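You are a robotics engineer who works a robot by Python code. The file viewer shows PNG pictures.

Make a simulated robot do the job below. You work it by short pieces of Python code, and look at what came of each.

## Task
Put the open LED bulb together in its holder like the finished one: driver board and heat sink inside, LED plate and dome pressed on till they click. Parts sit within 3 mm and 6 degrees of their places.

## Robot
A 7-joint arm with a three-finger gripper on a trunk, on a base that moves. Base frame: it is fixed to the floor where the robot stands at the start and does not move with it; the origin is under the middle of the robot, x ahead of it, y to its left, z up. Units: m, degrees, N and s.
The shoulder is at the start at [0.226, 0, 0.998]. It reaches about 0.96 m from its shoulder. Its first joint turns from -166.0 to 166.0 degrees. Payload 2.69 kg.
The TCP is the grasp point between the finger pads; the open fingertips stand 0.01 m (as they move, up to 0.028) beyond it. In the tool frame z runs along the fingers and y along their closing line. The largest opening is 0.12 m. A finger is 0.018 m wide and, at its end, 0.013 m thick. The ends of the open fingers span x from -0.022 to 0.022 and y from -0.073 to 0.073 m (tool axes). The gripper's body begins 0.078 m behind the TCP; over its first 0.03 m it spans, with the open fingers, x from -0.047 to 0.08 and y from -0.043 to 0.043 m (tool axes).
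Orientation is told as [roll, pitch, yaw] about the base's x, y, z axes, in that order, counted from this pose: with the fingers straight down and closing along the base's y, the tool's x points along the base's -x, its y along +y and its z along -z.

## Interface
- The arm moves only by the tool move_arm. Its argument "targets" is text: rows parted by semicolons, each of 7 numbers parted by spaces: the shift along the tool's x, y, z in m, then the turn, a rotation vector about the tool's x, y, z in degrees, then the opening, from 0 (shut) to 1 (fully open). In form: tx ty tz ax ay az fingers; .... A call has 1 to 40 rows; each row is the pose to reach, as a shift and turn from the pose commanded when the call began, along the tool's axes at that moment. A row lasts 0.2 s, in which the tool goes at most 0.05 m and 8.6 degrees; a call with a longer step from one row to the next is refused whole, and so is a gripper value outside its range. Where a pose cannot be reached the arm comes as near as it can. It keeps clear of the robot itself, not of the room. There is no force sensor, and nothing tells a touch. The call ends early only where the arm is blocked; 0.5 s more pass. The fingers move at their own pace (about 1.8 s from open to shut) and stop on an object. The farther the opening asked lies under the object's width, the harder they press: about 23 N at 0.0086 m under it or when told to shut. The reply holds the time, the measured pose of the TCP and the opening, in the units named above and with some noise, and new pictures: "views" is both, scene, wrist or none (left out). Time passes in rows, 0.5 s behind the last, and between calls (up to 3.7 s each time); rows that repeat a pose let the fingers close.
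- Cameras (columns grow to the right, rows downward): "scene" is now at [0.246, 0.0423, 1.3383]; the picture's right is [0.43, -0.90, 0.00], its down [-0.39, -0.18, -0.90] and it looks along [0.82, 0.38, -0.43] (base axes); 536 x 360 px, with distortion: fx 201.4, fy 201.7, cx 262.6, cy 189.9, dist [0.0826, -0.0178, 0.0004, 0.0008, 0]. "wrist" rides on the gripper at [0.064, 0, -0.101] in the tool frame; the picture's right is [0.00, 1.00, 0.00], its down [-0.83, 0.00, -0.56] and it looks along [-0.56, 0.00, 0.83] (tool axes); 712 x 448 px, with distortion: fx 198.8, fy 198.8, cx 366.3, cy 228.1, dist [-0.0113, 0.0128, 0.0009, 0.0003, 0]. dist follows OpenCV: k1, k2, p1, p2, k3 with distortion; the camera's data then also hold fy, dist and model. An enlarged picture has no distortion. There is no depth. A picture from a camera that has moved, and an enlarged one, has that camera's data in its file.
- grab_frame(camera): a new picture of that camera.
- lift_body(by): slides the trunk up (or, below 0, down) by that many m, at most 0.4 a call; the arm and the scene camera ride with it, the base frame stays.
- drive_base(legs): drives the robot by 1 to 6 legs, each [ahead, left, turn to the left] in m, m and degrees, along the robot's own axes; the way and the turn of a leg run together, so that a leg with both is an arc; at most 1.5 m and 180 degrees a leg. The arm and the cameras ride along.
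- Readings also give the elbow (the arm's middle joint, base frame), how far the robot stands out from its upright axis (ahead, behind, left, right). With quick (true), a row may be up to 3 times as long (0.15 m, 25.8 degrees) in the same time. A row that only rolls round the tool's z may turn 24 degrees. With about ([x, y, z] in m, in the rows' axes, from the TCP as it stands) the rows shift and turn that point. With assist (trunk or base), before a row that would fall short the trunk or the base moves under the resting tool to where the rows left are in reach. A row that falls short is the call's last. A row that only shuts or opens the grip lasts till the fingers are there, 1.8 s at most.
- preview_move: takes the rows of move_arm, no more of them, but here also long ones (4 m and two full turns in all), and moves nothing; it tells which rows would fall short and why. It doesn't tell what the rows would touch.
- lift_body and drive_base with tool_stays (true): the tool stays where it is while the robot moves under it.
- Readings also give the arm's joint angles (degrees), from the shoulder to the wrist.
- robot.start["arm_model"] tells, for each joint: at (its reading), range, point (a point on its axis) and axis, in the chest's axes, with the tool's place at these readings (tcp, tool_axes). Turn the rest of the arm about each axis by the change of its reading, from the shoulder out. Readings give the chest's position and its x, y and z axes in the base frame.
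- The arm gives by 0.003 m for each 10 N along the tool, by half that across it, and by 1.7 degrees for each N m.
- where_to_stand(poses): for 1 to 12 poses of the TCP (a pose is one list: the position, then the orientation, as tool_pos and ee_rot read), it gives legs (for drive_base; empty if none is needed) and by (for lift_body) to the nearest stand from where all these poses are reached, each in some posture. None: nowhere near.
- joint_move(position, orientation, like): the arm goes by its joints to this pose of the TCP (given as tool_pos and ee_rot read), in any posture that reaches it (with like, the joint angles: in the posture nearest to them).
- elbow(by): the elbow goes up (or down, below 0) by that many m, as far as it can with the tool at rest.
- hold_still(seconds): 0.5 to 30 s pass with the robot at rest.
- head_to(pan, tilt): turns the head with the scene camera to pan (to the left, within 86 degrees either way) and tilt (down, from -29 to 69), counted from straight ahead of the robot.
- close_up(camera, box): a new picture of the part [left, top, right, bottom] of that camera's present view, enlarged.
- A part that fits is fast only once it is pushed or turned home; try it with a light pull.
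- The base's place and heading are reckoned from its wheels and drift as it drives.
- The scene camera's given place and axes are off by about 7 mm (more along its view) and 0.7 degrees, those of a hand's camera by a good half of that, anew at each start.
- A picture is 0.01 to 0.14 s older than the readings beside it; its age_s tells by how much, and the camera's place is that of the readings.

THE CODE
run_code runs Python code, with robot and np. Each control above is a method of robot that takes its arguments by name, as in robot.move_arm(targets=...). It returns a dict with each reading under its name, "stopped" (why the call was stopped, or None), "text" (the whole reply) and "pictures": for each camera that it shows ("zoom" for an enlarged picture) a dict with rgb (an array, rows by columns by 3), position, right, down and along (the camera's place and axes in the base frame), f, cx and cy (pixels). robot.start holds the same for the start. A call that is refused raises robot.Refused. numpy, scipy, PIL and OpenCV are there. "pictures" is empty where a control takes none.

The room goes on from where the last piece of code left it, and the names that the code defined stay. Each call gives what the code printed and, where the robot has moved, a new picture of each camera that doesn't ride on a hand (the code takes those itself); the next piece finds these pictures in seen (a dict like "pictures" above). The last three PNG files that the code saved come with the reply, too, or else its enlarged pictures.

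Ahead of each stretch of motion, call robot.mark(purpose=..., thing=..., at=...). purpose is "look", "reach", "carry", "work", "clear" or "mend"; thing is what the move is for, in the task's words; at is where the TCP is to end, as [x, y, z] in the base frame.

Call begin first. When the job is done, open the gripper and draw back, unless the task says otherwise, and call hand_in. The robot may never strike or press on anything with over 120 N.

Request:
begin()

```text
The code runs in /workdir/runs/start0.
t: 0.0
tool_pos: [0.5042, 0.174, 1.0799]
ee_rot: [-0.1, 0.0, 0.0]
finger_gap: 0.1201
joint angles: [38.7, 120.0, -54.4, 112.8, -47.0, 105.7, -89.9]
elbow: [0.4784, -0.1643, 1.1963]
trunk travel left (down, up): [-0.575, 0.038]
robot x, y, heading: [-0.0004, 0.0013, -0.1]
stands out: [0.567, 0.306, 0.306, 0.306]
chest position: [0.1257, 0.0002, 0.9975]
chest axes: [[1.0, 0.0, 0.0], [0.0, 1.0, 0.0], [0.0, 0.0, 1.0]]
head pan, tilt: [25.2, 25.5]
at 0 s; pictures: scene
```

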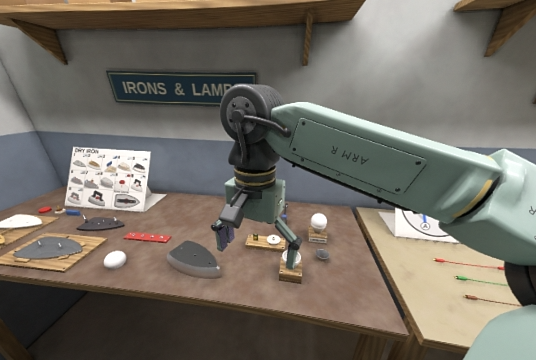

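```python
import numpy as np, cv2, json
from PIL import Image
print(robot.start.keys())
print(robot.start['arm_model'])
print(robot.start['text'])
def save(p,name,scale=1):
    im=Image.fromarray(p['rgb'])
    if scale!=1: im=im.resize((int(im.width*scale),int(im.height*scale)),Image.LANCZOS)
    im.save(name)
r=robot.grab_frame(camera='wrist'); w0=r['pictures']['wrist']; print(r['text']); print({k:v for k,v in w0.items() if k!='rgb'})
save(w0,'w0.png',2)
r=robot.close_up(camera='scene',box=[230,190,360,290]); z=r['pictures']['zoom']; print({k:v for k,v in z.items() if k!='rgb'}, z['rgb'].shape)
save(z,'z0.png')
```

```text
dict_keys(['stopped', 'text', 't', 'tool_pos', 'ee_rot', 'finger_gap', 'joint angles', 'elbow', 'trunk travel left (down, up)', 'robot x, y, heading', 'stands out', 'chest position', 'chest axes', 'head pan, tilt', 'pictures', 'arm_model'])
{'at': [38.7, 120.01, -54.43, 112.82, -47.03, 105.66, -89.86], 'range': [[-164.0, 164.0], [-66.0, 124.0], [-147.0, 147.0], [2.0, 147.0], [-164.0, 164.0], [-115.0, 115.0], [-172.0, 172.0]], 'point': [[0.1, 0.0, 0.1], [0.1, 0.0, 0.0], [0.173, -0.0585, 0.054], [0.3532, -0.1661, 0.1978], [0.3787, -0.0616, 0.2521], [0.3781, 0.1741, 0.3183], [0.3781, 0.1741, 0.2483]], 'axis': [[0.0, 0.0, -1.0], [-0.6252, -0.7804, 0.0], [0.6758, -0.5414, 0.5002], [-0.6812, -0.1996, 0.7044], [-0.0027, 0.9628, 0.2702], [-1.0, -0.0027, -0.0002], [0.0002, 0.0003, -1.0]], 'slides': [False, False, False, False, False, False, False], 'tcp': [0.3781, 0.1742, 0.0829], 'tool_axes': [[-1.0, -0.0002, -0.0002], [-0.0002, 1.0, 0.0003], [0.0002, 0.0003, -1.0]]}
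t: 0.0
tool_pos: [0.5042, 0.174, 1.0799]
ee_rot: [-0.1, 0.0, 0.0]
finger_gap: 0.1201
joint angles: [38.7, 120.0, -54.4, 112.8, -47.0, 105.7, -89.9]
elbow: [0.4784, -0.1643, 1.1963]
trunk travel left (down, up): [-0.575, 0.038]
robot x, y, heading: [-0.0004, 0.0013, -0.1]
stands out: [0.567, 0.306, 0.306, 0.306]
chest position: [0.1257, 0.0002, 0.9975]
chest axes: [[1.0, 0.0, 0.0], [0.0, 1.0, 0.0], [0.0, 0.0, 1.0]]
head pan, tilt: [25.2, 25.5]
taken
{'position': array([0.4401, 0.1738, 1.182 ]), 'right': array([-7.e-03,  1.e+00, -6.e-04]), 'down': array([0.8314, 0.0061, 0.5556]), 'along': array([ 0.5556,  0.0033, -0.8314]), 'f': 198.8, 'cx': 366.3, 'cy': 228.1, 'fy': 198.8, 'dist': array([-0.0113,  0.0128,  0.0009,  0.0003,  0.    ]), 'model': 'radial', 'age_s': 0.041}
{'position': array([0.246 , 0.0423, 1.3383]), 'right': array([ 0.4256, -0.9049,  0.    ]), 'down': array([-0.3896, -0.1832, -0.9026]), 'along': array([ 0.8168,  0.3841, -0.4305]), 'f': 735.3, 'cx': 152.7, 'cy': -0.4, 'age_s': 0.027} (357, 536, 3)
at 0 s; pictures: w0.png, z0.png
```

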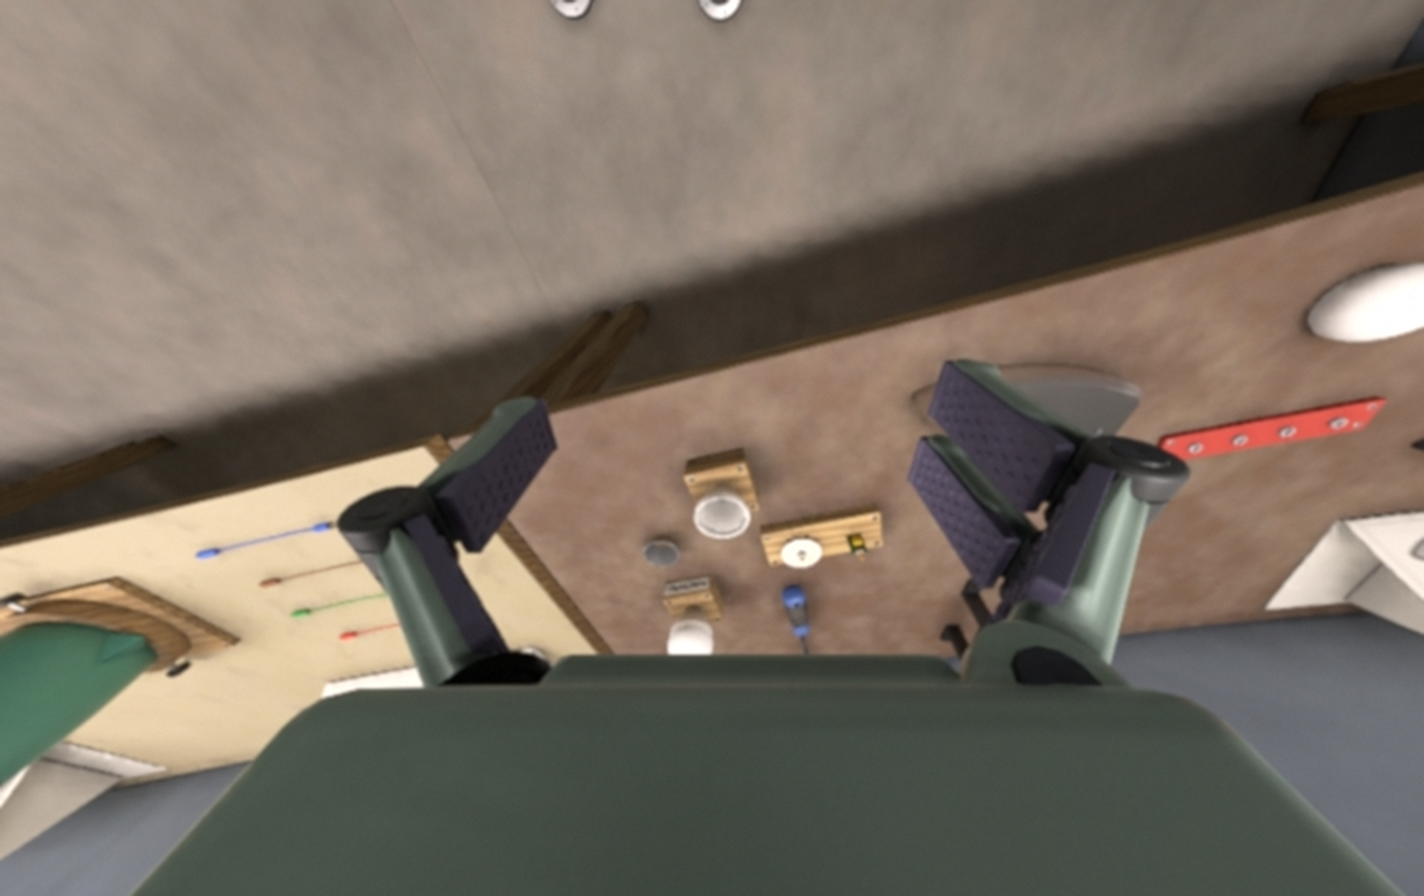

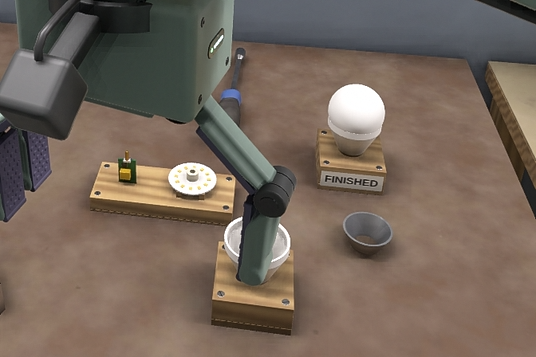

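```python
def cu(cam,box,name=None,scale=2):
    r=robot.close_up(camera=cam,box=box); z=r['pictures']['zoom']
    if name: save(z,name,scale)
    return z
za=cu('scene',[243,222,293,256],'a.png')
zb=cu('scene',[295,208,349,266],'b.png')
zc=cu('scene',[90,240,140,276],'c.png')
for z in (za,zb,zc): print({k:v for k,v in z.items() if k!='rgb'}, z['rgb'].shape)
```

```text
{'position': array([0.246 , 0.0423, 1.3383]), 'right': array([ 0.4256, -0.9049,  0.    ]), 'down': array([-0.3896, -0.1832, -0.9026]), 'along': array([ 0.8168,  0.3841, -0.4305]), 'f': 2144.1, 'cx': 210.8, 'cy': -339.4, 'age_s': 0.027} (357, 536, 3)
{'position': array([0.246 , 0.0423, 1.3383]), 'right': array([ 0.4256, -0.9049,  0.    ]), 'down': array([-0.3896, -0.1832, -0.9026]), 'along': array([ 0.8168,  0.3841, -0.4305]), 'f': 1258.0, 'cx': -97.5, 'cy': -111.0, 'age_s': 0.027} (357, 536, 3)
{'position': array([0.246 , 0.0423, 1.3383]), 'right': array([ 0.4256, -0.9049,  0.    ]), 'down': array([-0.3896, -0.1832, -0.9026]), 'along': array([ 0.8168,  0.3841, -0.4305]), 'f': 2041.0, 'cx': 1701.3, 'cy': -482.6, 'age_s': 0.027} (357, 536, 3)
at 0 s; pictures: a.png, b.png, c.png
```

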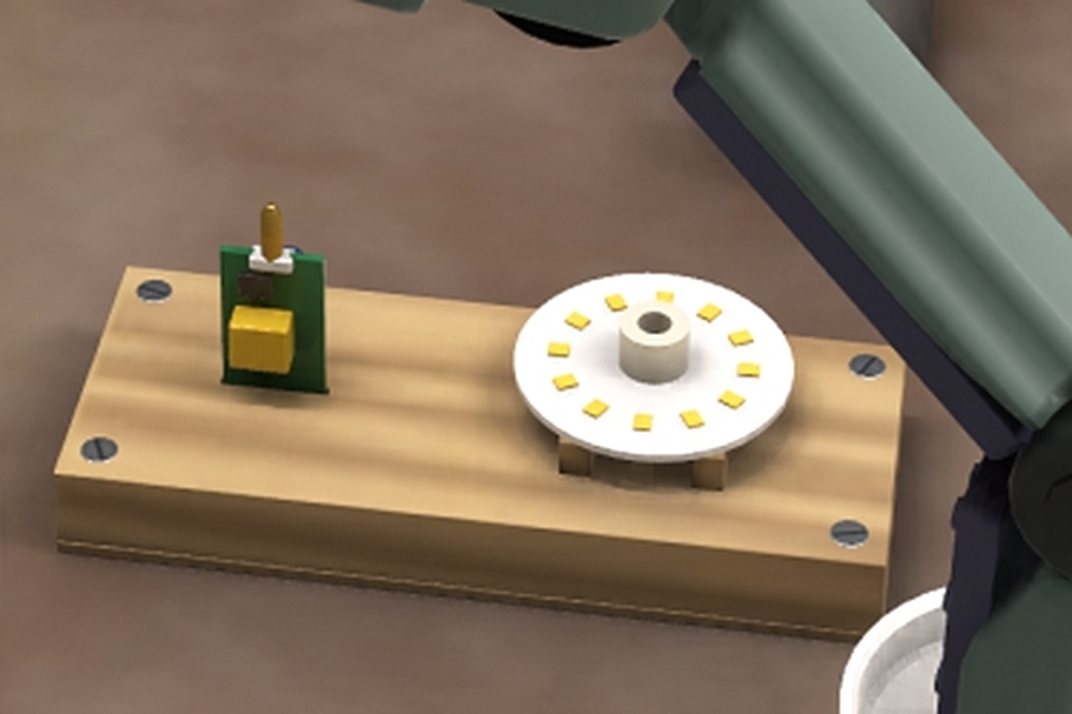

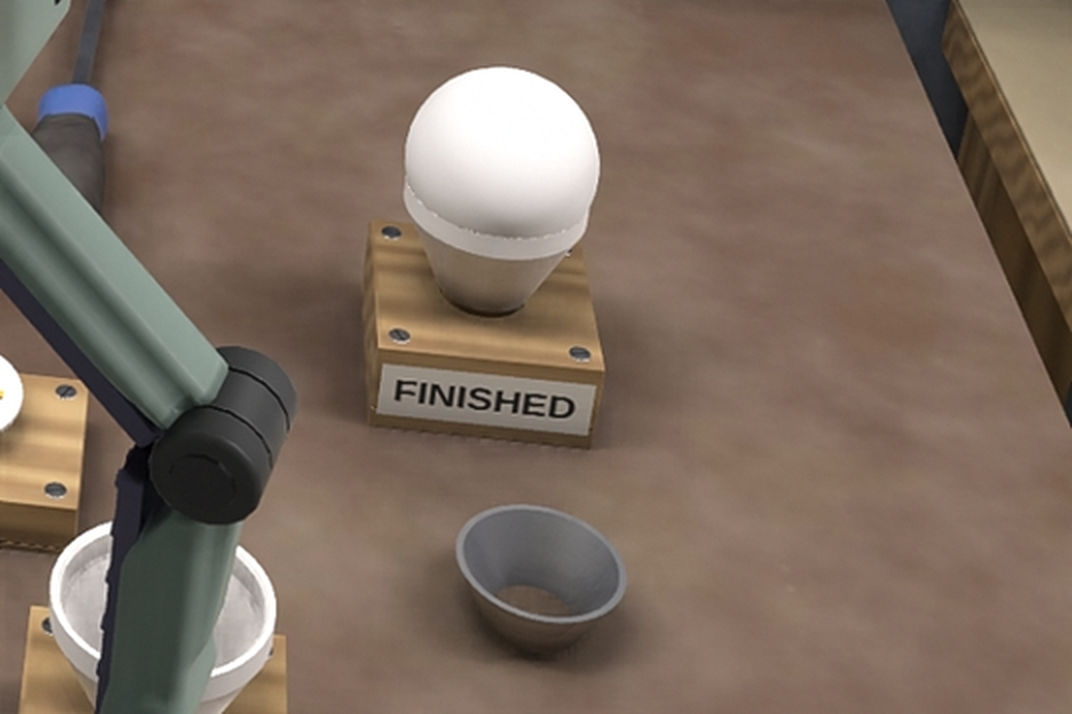

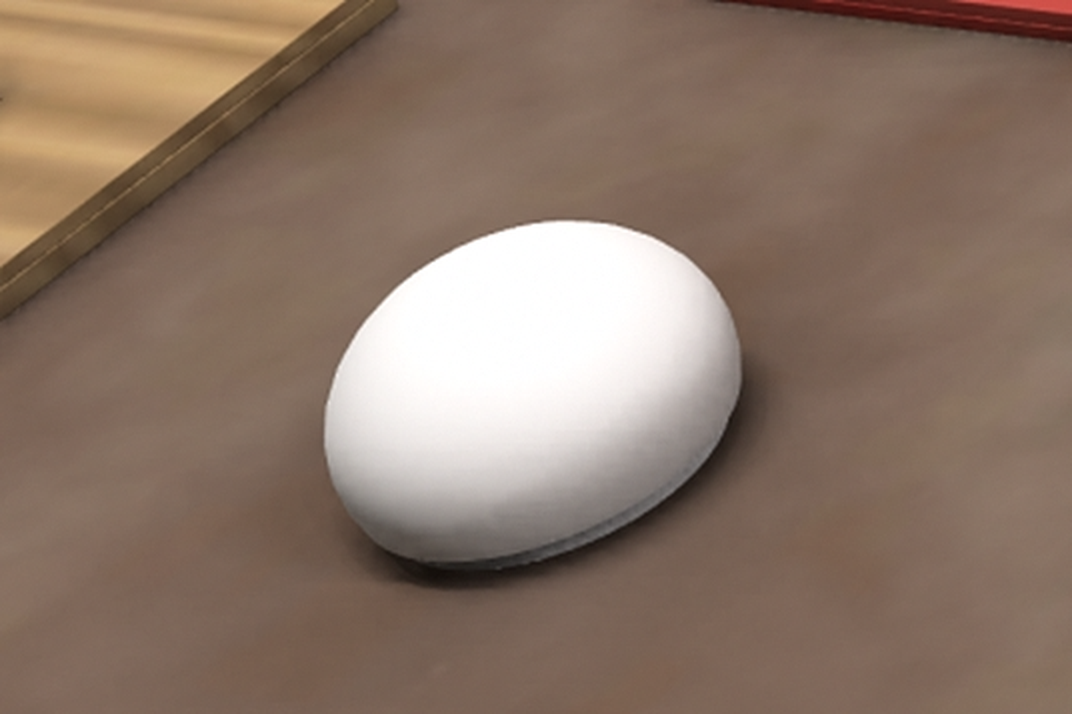

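```python
wa=cu('wrist',[310,215,420,295],'a.png',1.6)
wb=cu('wrist',[370,240,460,300],'b.png',1.6)
wc=cu('wrist',[300,260,400,335],'c.png',1.6)
for z in (wa,wb,wc): print({k:v for k,v in z.items() if k!='rgb'}, z['rgb'].shape)
```

```text
{'position': array([0.4401, 0.1738, 1.182 ]), 'right': array([-7.e-03,  1.e+00, -6.e-04]), 'down': array([0.8314, 0.0061, 0.5556]), 'along': array([ 0.5556,  0.0033, -0.8314]), 'f': 1115.1, 'cx': 363.3, 'cy': 73.5, 'age_s': 0.041} (449, 712, 3)
{'position': array([0.4401, 0.1738, 1.182 ]), 'right': array([-7.e-03,  1.e+00, -6.e-04]), 'down': array([0.8314, 0.0061, 0.5556]), 'along': array([ 0.5556,  0.0033, -0.8314]), 'f': 1485.3, 'cx': -8.4, 'cy': -88.6, 'age_s': 0.041} (449, 712, 3)
{'position': array([0.4401, 0.1738, 1.182 ]), 'right': array([-7.e-03,  1.e+00, -6.e-04]), 'down': array([0.8314, 0.0061, 0.5556]), 'along': array([ 0.5556,  0.0033, -0.8314]), 'f': 1188.5, 'cx': 453.5, 'cy': -190.7, 'age_s': 0.041} (449, 712, 3)
at 0 s; pictures: a.png, b.png, c.png
```

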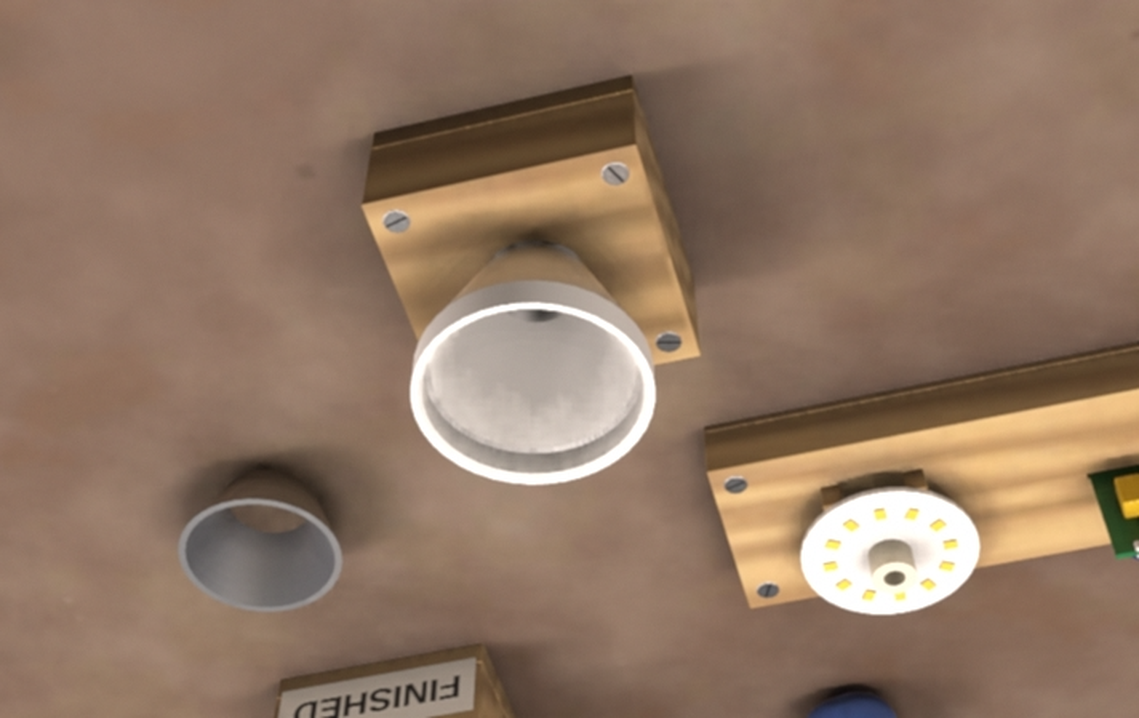

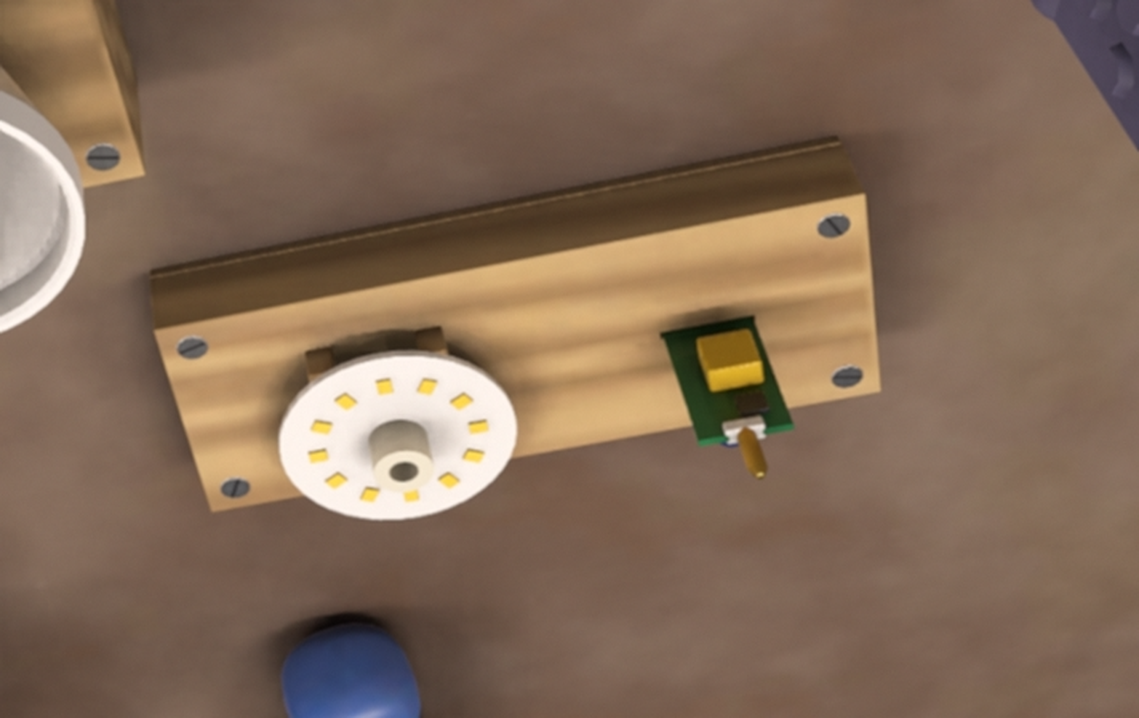

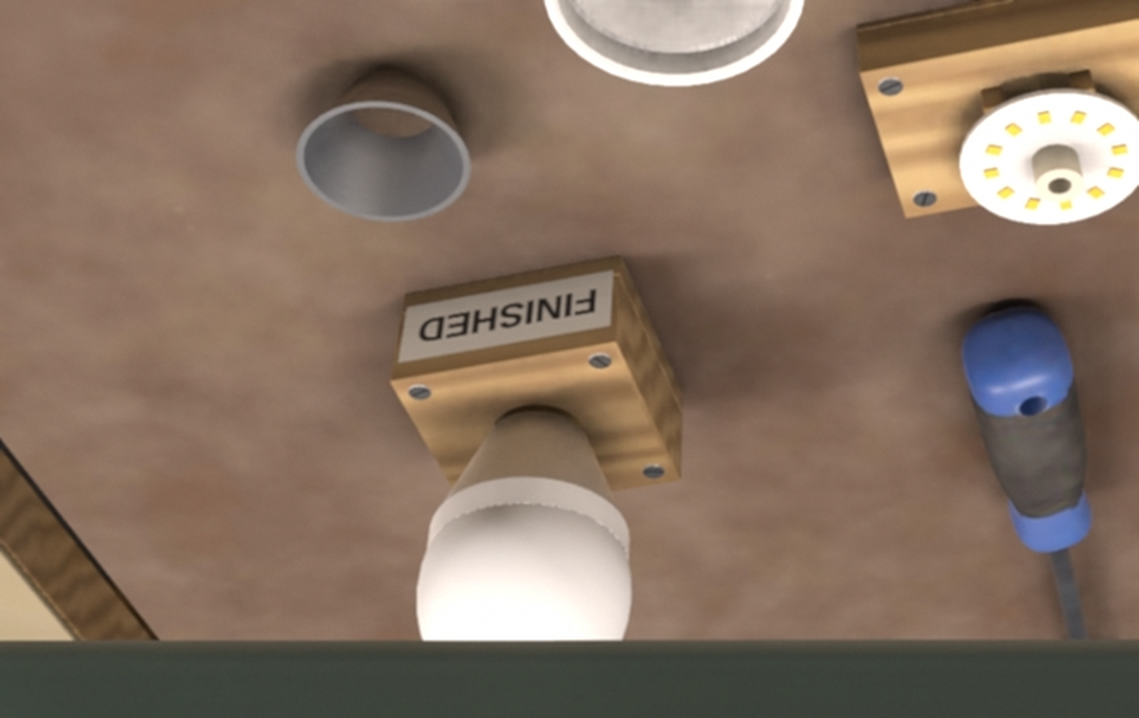

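```python
np.set_printoptions(precision=4,suppress=True,linewidth=150)
from scipy.spatial.transform import Rotation as Rot
from scipy.optimize import least_squares
def ray(p,u,v,s=1):
    u=(u+0.5)/s-0.5; v=(v+0.5)/s-0.5
    fy=p.get('fy',p['f'])
    if 'dist' in p:
        K=np.array([[p['f'],0,p['cx']],[0,fy,p['cy']],[0,0,1]])
        x,y=cv2.undistortPoints(np.array([[[u,v]]],float),K,np.array(p['dist']))[0,0]
    else:
        x=(u-p['cx'])/p['f']; y=(v-p['cy'])/fy
    d=x*np.array(p['right'])+y*np.array(p['down'])+np.array(p['along'])
    return np.array(p['position']),d/np.linalg.norm(d)
def proj(p,X,s=1):
    X=np.atleast_2d(X)-np.array(p['position'])
    c=np.stack([X@np.array(p['right']),X@np.array(p['down']),X@np.array(p['along'])],1)
    fy=p.get('fy',p['f'])
    if 'dist' in p:
        K=np.array([[p['f'],0,p['cx']],[0,fy,p['cy']],[0,0,1]])
        uv=cv2.projectPoints(c,np.zeros(3),np.zeros(3),K,np.array(p['dist']))[0][:,0]
    else:
        uv=np.stack([c[:,0]/c[:,2]*p['f']+p['cx'],c[:,1]/c[:,2]*fy+p['cy']],1)
    return (uv+0.5)*s-0.5
def tri(*rays):
    A=np.zeros((3,3));b=np.zeros(3)
    for o,d in rays:
        M=np.eye(3)-np.outer(d,d);A+=M;b+=M@o
    X=np.linalg.solve(A,b)
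    return X,max(np.linalg.norm(np.cross(X-o,d)) for o,d in rays)
def onz(r,z):
    o,d=r; return o+d*(z-o[2])/d[2]
pairs={'sFL':((154,290),(847,377)),'sNL':((99,449),(833,225)),'sFR':((867,365),(235,488)),'sNR':((849,533),(192,348)),
'pin':((271,204),(761,476)),'hub':((654,322),(403,471)),'bTL':((221,247),(794,429)),'bTR':((325,256),(699,444)),'bBL':((222,384),(754,318)),'bBR':((328,392),(663,333)),
'rackNLbot':((58,552),(837,138)),'rackNLtop':((56,473),(864,195))}
for k,(a,b) in pairs.items():
    print(k,*tri(ray(za,*a,2),ray(wb,*b,1.6)))
print('sink',*tri(ray(zb,541,564,2),ray(wa,260,554,1.6)))
print('fin screws',*tri(ray(zb,399,335,2),ray(wc,599,360,1.6)),*tri(ray(zb,580,353,2),ray(wc,419,391,1.6)))
print('body',*tri(ray(zb,163,605,2),ray(wa,533,392,1.6)))
zd=cu('scene',[60,140,170,215],'a.png')
ze=cu('scene',[370,195,480,270],'b.png')
zf=cu('scene',[265,240,325,290],'c.png')
```

```text
sFL [0.7414 0.3241 0.8907] 0.00010338864886968332
sNL [0.7193 0.322  0.8757] 0.00057887616993195
sFR [0.82   0.227  0.8489] 0.001780690973744753
sNR [0.7816 0.2161 0.8465] 0.0012656768518434732
pin [0.7426 0.3032 0.9131] 0.0009729930291541647
hub [0.7889 0.255  0.8716] 0.0015149517369341754
bTL [0.7386 0.3101 0.9056] 0.0004199664906626343
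bTR [0.7516 0.2983 0.8979] 0.001043103435556015
bBL [0.7463 0.3143 0.8712] 0.0001561249845498481
bBR [0.7566 0.3004 0.8659] 0.0007227746919238283
rackNLbot [0.7229 0.3322 0.8478] 0.001146492090453073
rackNLtop [0.7181 0.3293 0.8691] 0.0007929612800725967
sink [0.8196 0.0863 0.8373] 0.0018921109296402326
fin screws [0.8815 0.142  0.8531] 0.002611522647822296 [0.9005 0.0909 0.8497] 0.0028220778807758725
body [0.7139 0.1645 0.8837] 0.00042077346430394636
at 0 s; pictures: a.png, b.png, c.png
```

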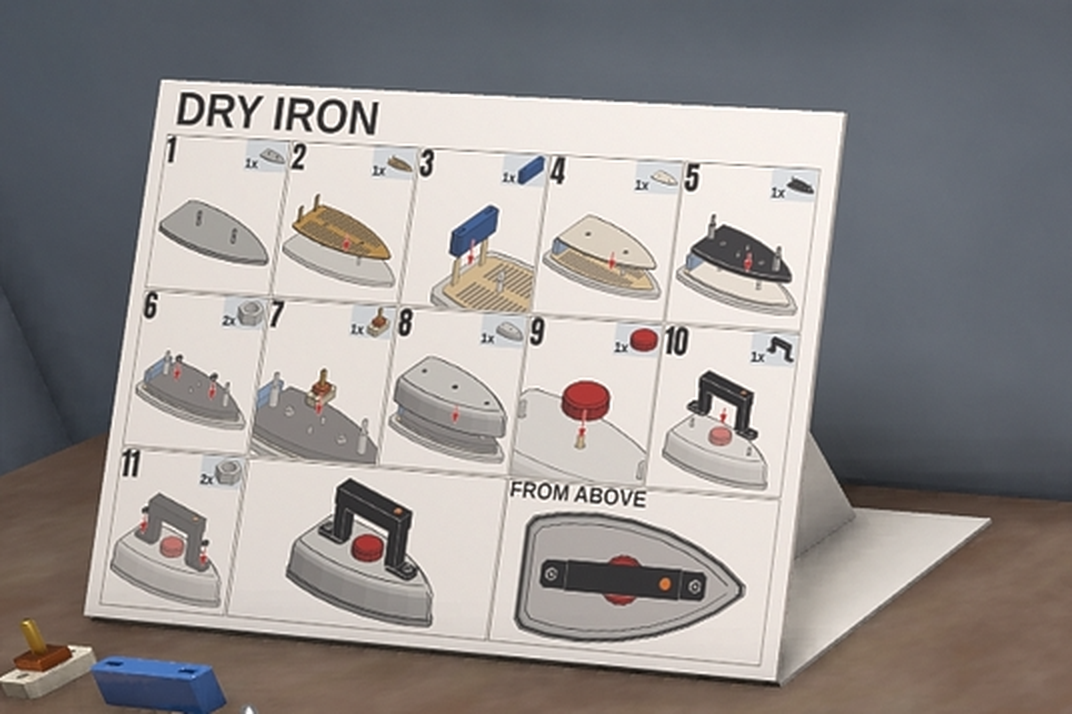

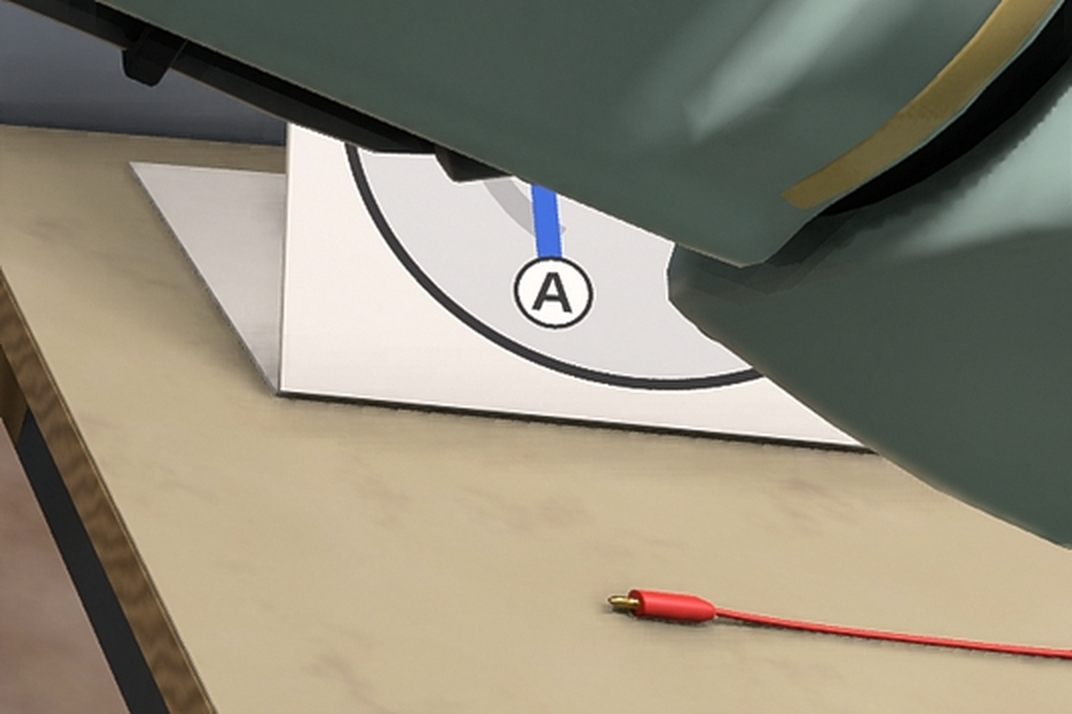

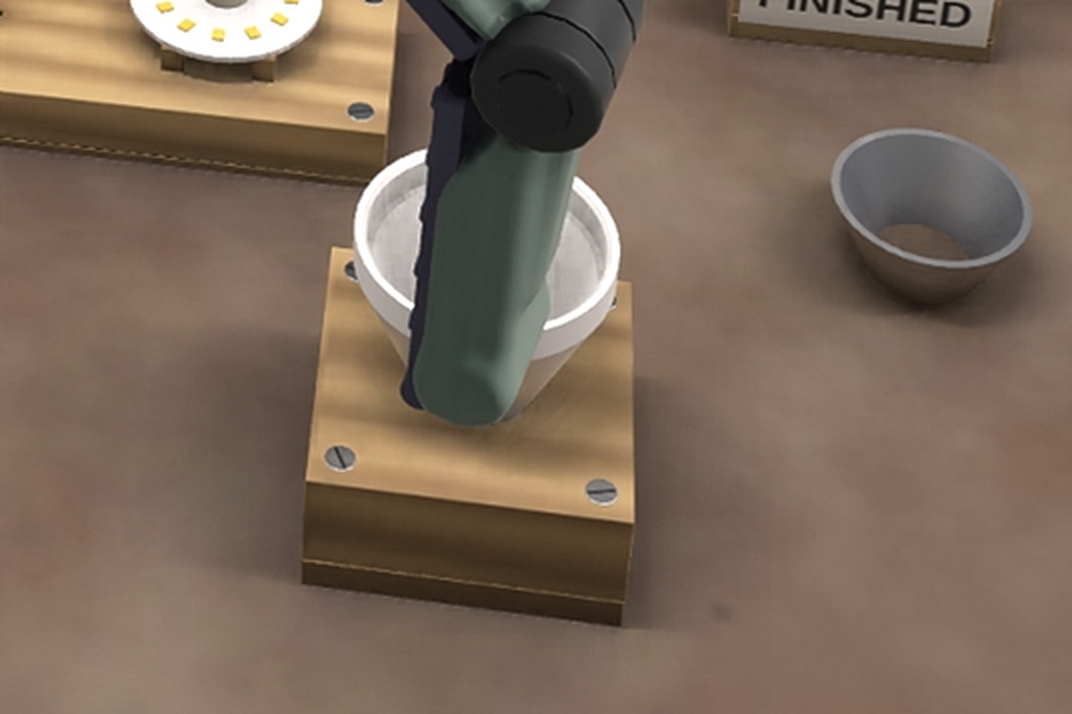

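```python
g1=cu('scene',[190,165,330,285],'a.png')
g2=cu('wrist',[430,160,630,345],'b.png',1.6)
g3=cu('wrist',[140,175,320,355],'c.png',1.6)
for z_ in (0.80,0.82,0.84):
    print(z_,'dome',onz(ray(zc,535,420,2),z_+0.015),'board',onz(ray(wb,708,325,1.6),z_+0.022), onz(ray(za,275,388,2),z_+0.022))
    a=onz(ray(wb,833,225,1.6),z_+0.022);b=onz(ray(wb,192,348,1.6),z_+0.022);print(a,b,np.degrees(np.arctan2(*(a-b)[[1,0]])))
    a=onz(ray(za,99,449,2),z_+0.022);b=onz(ray(za,849,533,2),z_+0.022);print(a,b,np.degrees(np.arctan2(*(a-b)[[1,0]])))
```

```text
0.8 dome [0.5199 0.7226 0.815 ] board [0.7972 0.3272 0.822 ] [0.802  0.3337 0.822 ]
[0.7689 0.3477 0.822 ] [0.8047 0.2194 0.822 ] 105.60222203092431
[0.7735 0.3547 0.822 ] [0.8102 0.2248 0.822 ] 105.77284057941101
0.82 dome [0.5094 0.6966 0.835 ] board [0.7773 0.3187 0.842 ] [0.7805 0.3224 0.842 ]
[0.7506 0.338  0.842 ] [0.7845 0.2169 0.842 ] 105.6022220309243
[0.7531 0.3426 0.842 ] [0.7884 0.2177 0.842 ] 105.77284057941101
0.84 dome [0.499  0.6706 0.855 ] board [0.7575 0.3102 0.862 ] [0.7589 0.3111 0.862 ]
[0.7324 0.3284 0.862 ] [0.7642 0.2144 0.862 ] 105.60222203092435
[0.7327 0.3305 0.862 ] [0.7665 0.2106 0.862 ] 105.772840579411
at 0 s; pictures: a.png, b.png, c.png
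```

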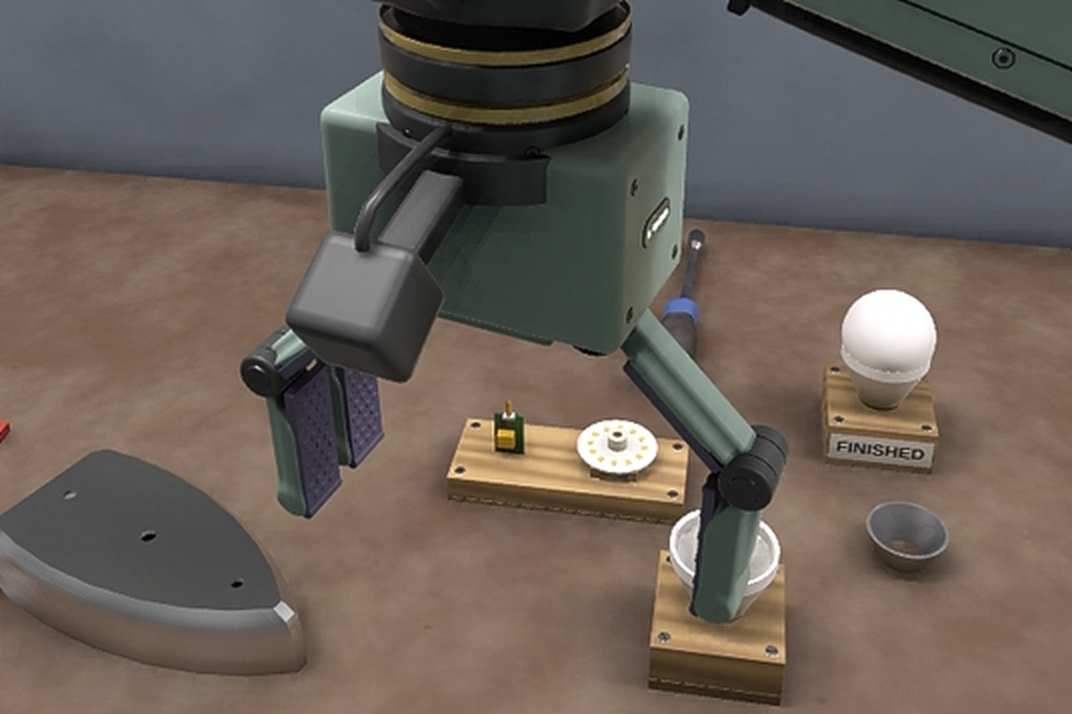

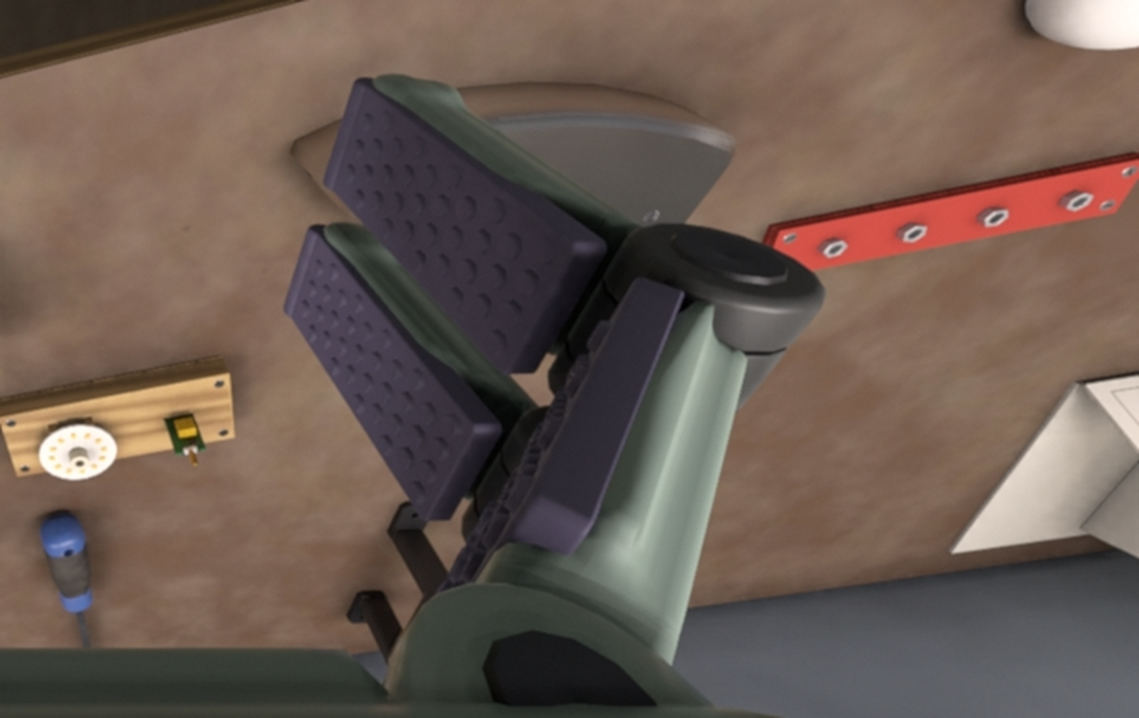

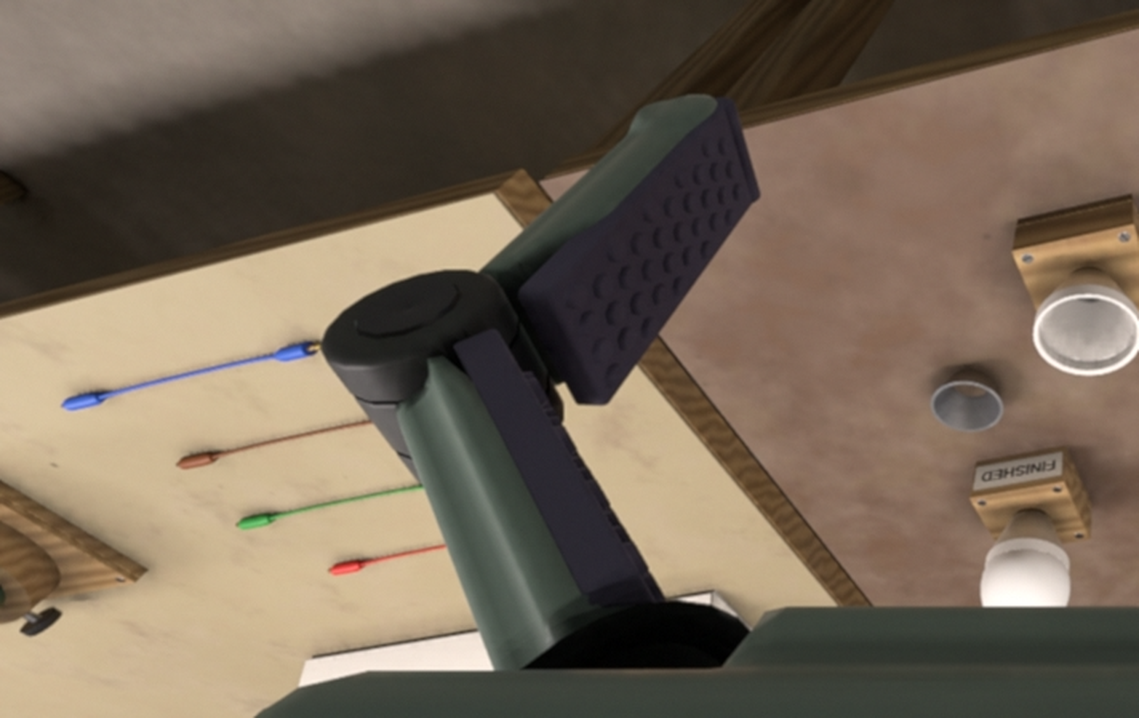

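```python
R0=np.diag([-1.,1,-1])
def Rrpy(r,p,y): return Rot.from_euler('xyz',[r,p,y],degrees=True).as_matrix()@R0
def rpy_of(R): return Rot.from_matrix(R@R0).as_euler('xyz',degrees=True)
cmd={'p':np.array(robot.start['tool_pos'],float),'R':Rrpy(0,0,0),'g':1.0}
last={}
def rows_for(poses):
    out=[]
    for p,R,g in poses:
        t=cmd['R'].T@(p-cmd['p']); a=Rot.from_matrix(cmd['R'].T@R).as_rotvec(degrees=True)
        out.append(' '.join(f'{x:.5f}' for x in t)+' '+' '.join(f'{x:.3f}' for x in a)+f' {g:.4f}')
    return '; '.join(out)
def path(wps,v=0.035,w=6.5,nmin=2,smooth=True,blend=0.0):
    """wps: list of (p,R,g); None keeps. One flowing path with ease in and out; corners rounded by blend (m)."""
    P=[cmd['p']];Rs=[cmd['R']];G=[cmd['g']]
    for p,R,g in wps:
        P.append(P[-1] if p is None else np.array(p,float));Rs.append(Rs[-1] if R is None else R);G.append(G[-1] if g is None else g)
    L=[max(np.linalg.norm(P[i+1]-P[i])/v,np.degrees(Rot.from_matrix(Rs[i].T@Rs[i+1]).magnitude())/w,1e-3) for i in range(len(wps))]
    S=np.r_[0,np.cumsum(L)]
    n=max(nmin,int(np.ceil(S[-1]*(1.2 if smooth else 1))))
    def at(s):
        s=min(max(s,0),S[-1]); i=min(np.searchsorted(S,s,side='right')-1,len(L)-1); f=(s-S[i])/L[i]
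        return P[i]+f*(P[i+1]-P[i]),Rs[i]@Rot.from_rotvec(f*Rot.from_matrix(Rs[i].T@Rs[i+1]).as_rotvec()).as_matrix(),G[i]+f*(G[i+1]-G[i])
    out=[]
    for k in range(1,n+1):
        u=k/n
        if smooth:
            a=0.2; vm=1/(1-a)
            u=vm*u*u/(2*a) if u<a else (1-vm*(1-u)**2/(2*a) if u>1-a else vm*(u-a/2))
        s=u*S[-1]; p,R,g=at(s)
        if blend>0:
            h=min(blend/v,s,S[-1]-s)
            if h>0: p=np.mean([at(s+d)[0] for d in np.linspace(-h,h,9)],0)
        out.append((p,R,g))
    return out
def report(r):
    global last
    last=r
    print('t',r['t'],'stopped',r['stopped'],'pos',r['tool_pos'],'rot',r['ee_rot'],'gap',r['finger_gap'],'| cmd',cmd['p'],rpy_of(cmd['R']).round(2),'| err mm',((np.array(r['tool_pos'])-cmd['p'])*1000).round(1))
    print('  joints',r['joint angles'],'elbow',r['elbow'],'chest',r['chest position'],'base',r['robot x, y, heading'])
def run(poses,**kw):
    r=robot.move_arm(targets=rows_for(poses),**kw)
    cmd['p'],cmd['R'],cmd['g']=poses[-1]
    report(r)
    if r['stopped']: print(r['text'])
    return r
def preview(poses):
    r=robot.preview_move(targets=rows_for(poses)); print(r['text']); return r
YAW=15.7
ps=path([([0.762,0.182,0.995],Rrpy(0,0,YAW),0.35)])
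print(len(ps)); preview(ps)
robot.mark(purpose='reach',thing='driver board (passing over the open bulb to see its seat)',at=[0.762,0.182,0.995])
r=run(ps)
print(r['text'])
w1=robot.grab_frame(camera='wrist')['pictures']['wrist']; save(w1,'a.png',2); print({k:v for k,v in w1.items() if k!='rgb'})
```

```text
10
every row is in reach
t 2.5 stopped None pos [0.7617, 0.1812, 0.9965] rot [0.1, 0.4, 15.9] gap 0.0418 | cmd [0.762 0.182 0.995] [ 0.   0.  15.7] | err mm [-0.3 -0.8  1.5]
  joints [21.2, 108.0, -76.6, 75.2, -75.0, 107.1, -137.5] elbow [0.554, -0.0907, 1.1182] chest [0.1257, 0.0002, 0.998] base [-0.0004, 0.0013, -0.1]
t: 2.5
tool_pos: [0.7617, 0.1812, 0.9965]
ee_rot: [0.1, 0.4, 15.9]
finger_gap: 0.0418
joint angles: [21.2, 108.0, -76.6, 75.2, -75.0, 107.1, -137.5]
elbow: [0.554, -0.0907, 1.1182]
joints allow a turn about the tool's z of: [310.0, -30.0]
trunk travel left (down, up): [-0.575, 0.038]
robot x, y, heading: [-0.0004, 0.0013, -0.1]
stands out: [0.814, 0.306, 0.306, 0.306]
chest position: [0.1257, 0.0002, 0.998]
chest axes: [[1.0, 0.0, 0.0], [0.0, 1.0, 0.0], [0.0, 0.0, 1.0]]
head pan, tilt: [25.2, 25.5]
{'position': array([0.7023, 0.1628, 1.0963]), 'right': array([-0.2767,  0.9609,  0.0032]), 'down': array([0.8017, 0.229 , 0.5521]), 'along': array([ 0.5298,  0.1553, -0.8338]), 'f': 198.8, 'cx': 366.3, 'cy': 228.1, 'fy': 198.8, 'dist': array([-0.0113,  0.0128,  0.0009,  0.0003,  0.    ]), 'model': 'radial', 'age_s': 0.034}
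at 2 s; pictures: scene, a.png
```

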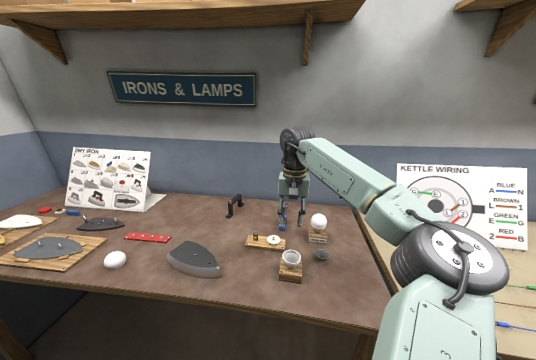

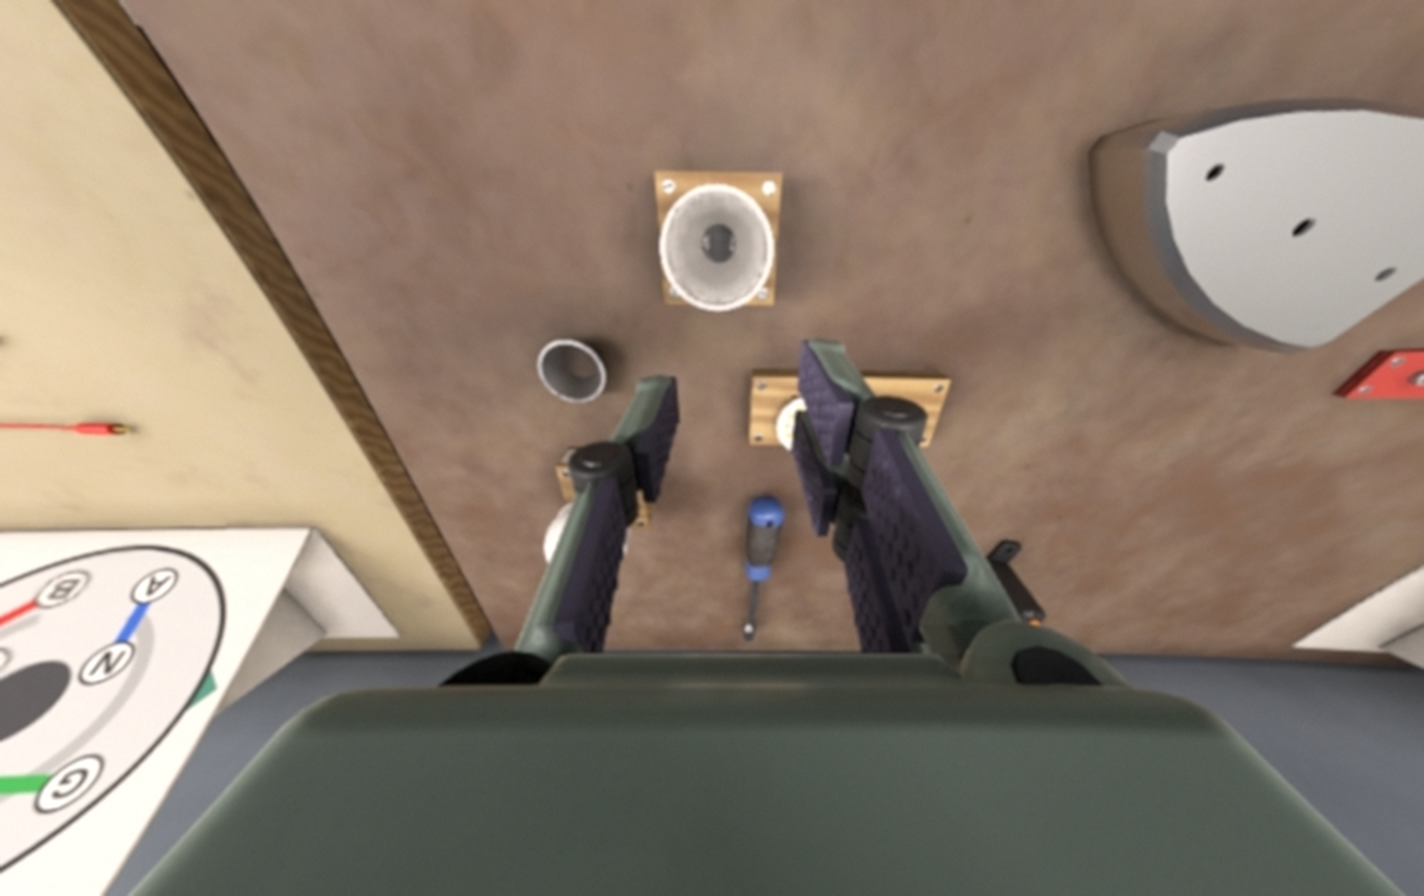

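```python
w1a=cu('wrist',[300,82,418,157],'a.png',2)
w1b=cu('wrist',[230,150,348,225],'b.png',2)
s1a=cu('scene',[262,244,322,284],'c.png',2)
for z in (w1a,w1b,s1a): print({k:v for k,v in z.items() if k!='rgb'}, z['rgb'].shape)
print(robot.hold_still.__doc__)
```

```text
{'position': array([0.7023, 0.1628, 1.0963]), 'right': array([-0.2767,  0.9609,  0.0032]), 'down': array([0.8017, 0.229 , 0.5521]), 'along': array([ 0.5298,  0.1553, -0.8338]), 'f': 1183.1, 'cx': 399.8, 'cy': 873.1, 'age_s': 0.034} (449, 712, 3)
{'position': array([0.7023, 0.1628, 1.0963]), 'right': array([-0.2767,  0.9609,  0.0032]), 'down': array([0.8017, 0.229 , 0.5521]), 'along': array([ 0.5298,  0.1553, -0.8338]), 'f': 1184.5, 'cx': 817.9, 'cy': 467.2, 'age_s': 0.034} (449, 712, 3)
{'position': array([0.2459, 0.0423, 1.3388]), 'right': array([ 0.4256, -0.9049,  0.    ]), 'down': array([-0.3895, -0.1832, -0.9026]), 'along': array([ 0.8168,  0.3841, -0.4305]), 'f': 1822.8, 'cx': 5.7, 'cy': -480.8, 'age_s': 0.02} (357, 536, 3)
None
at 2 s; pictures: a.png, b.png, c.png
```

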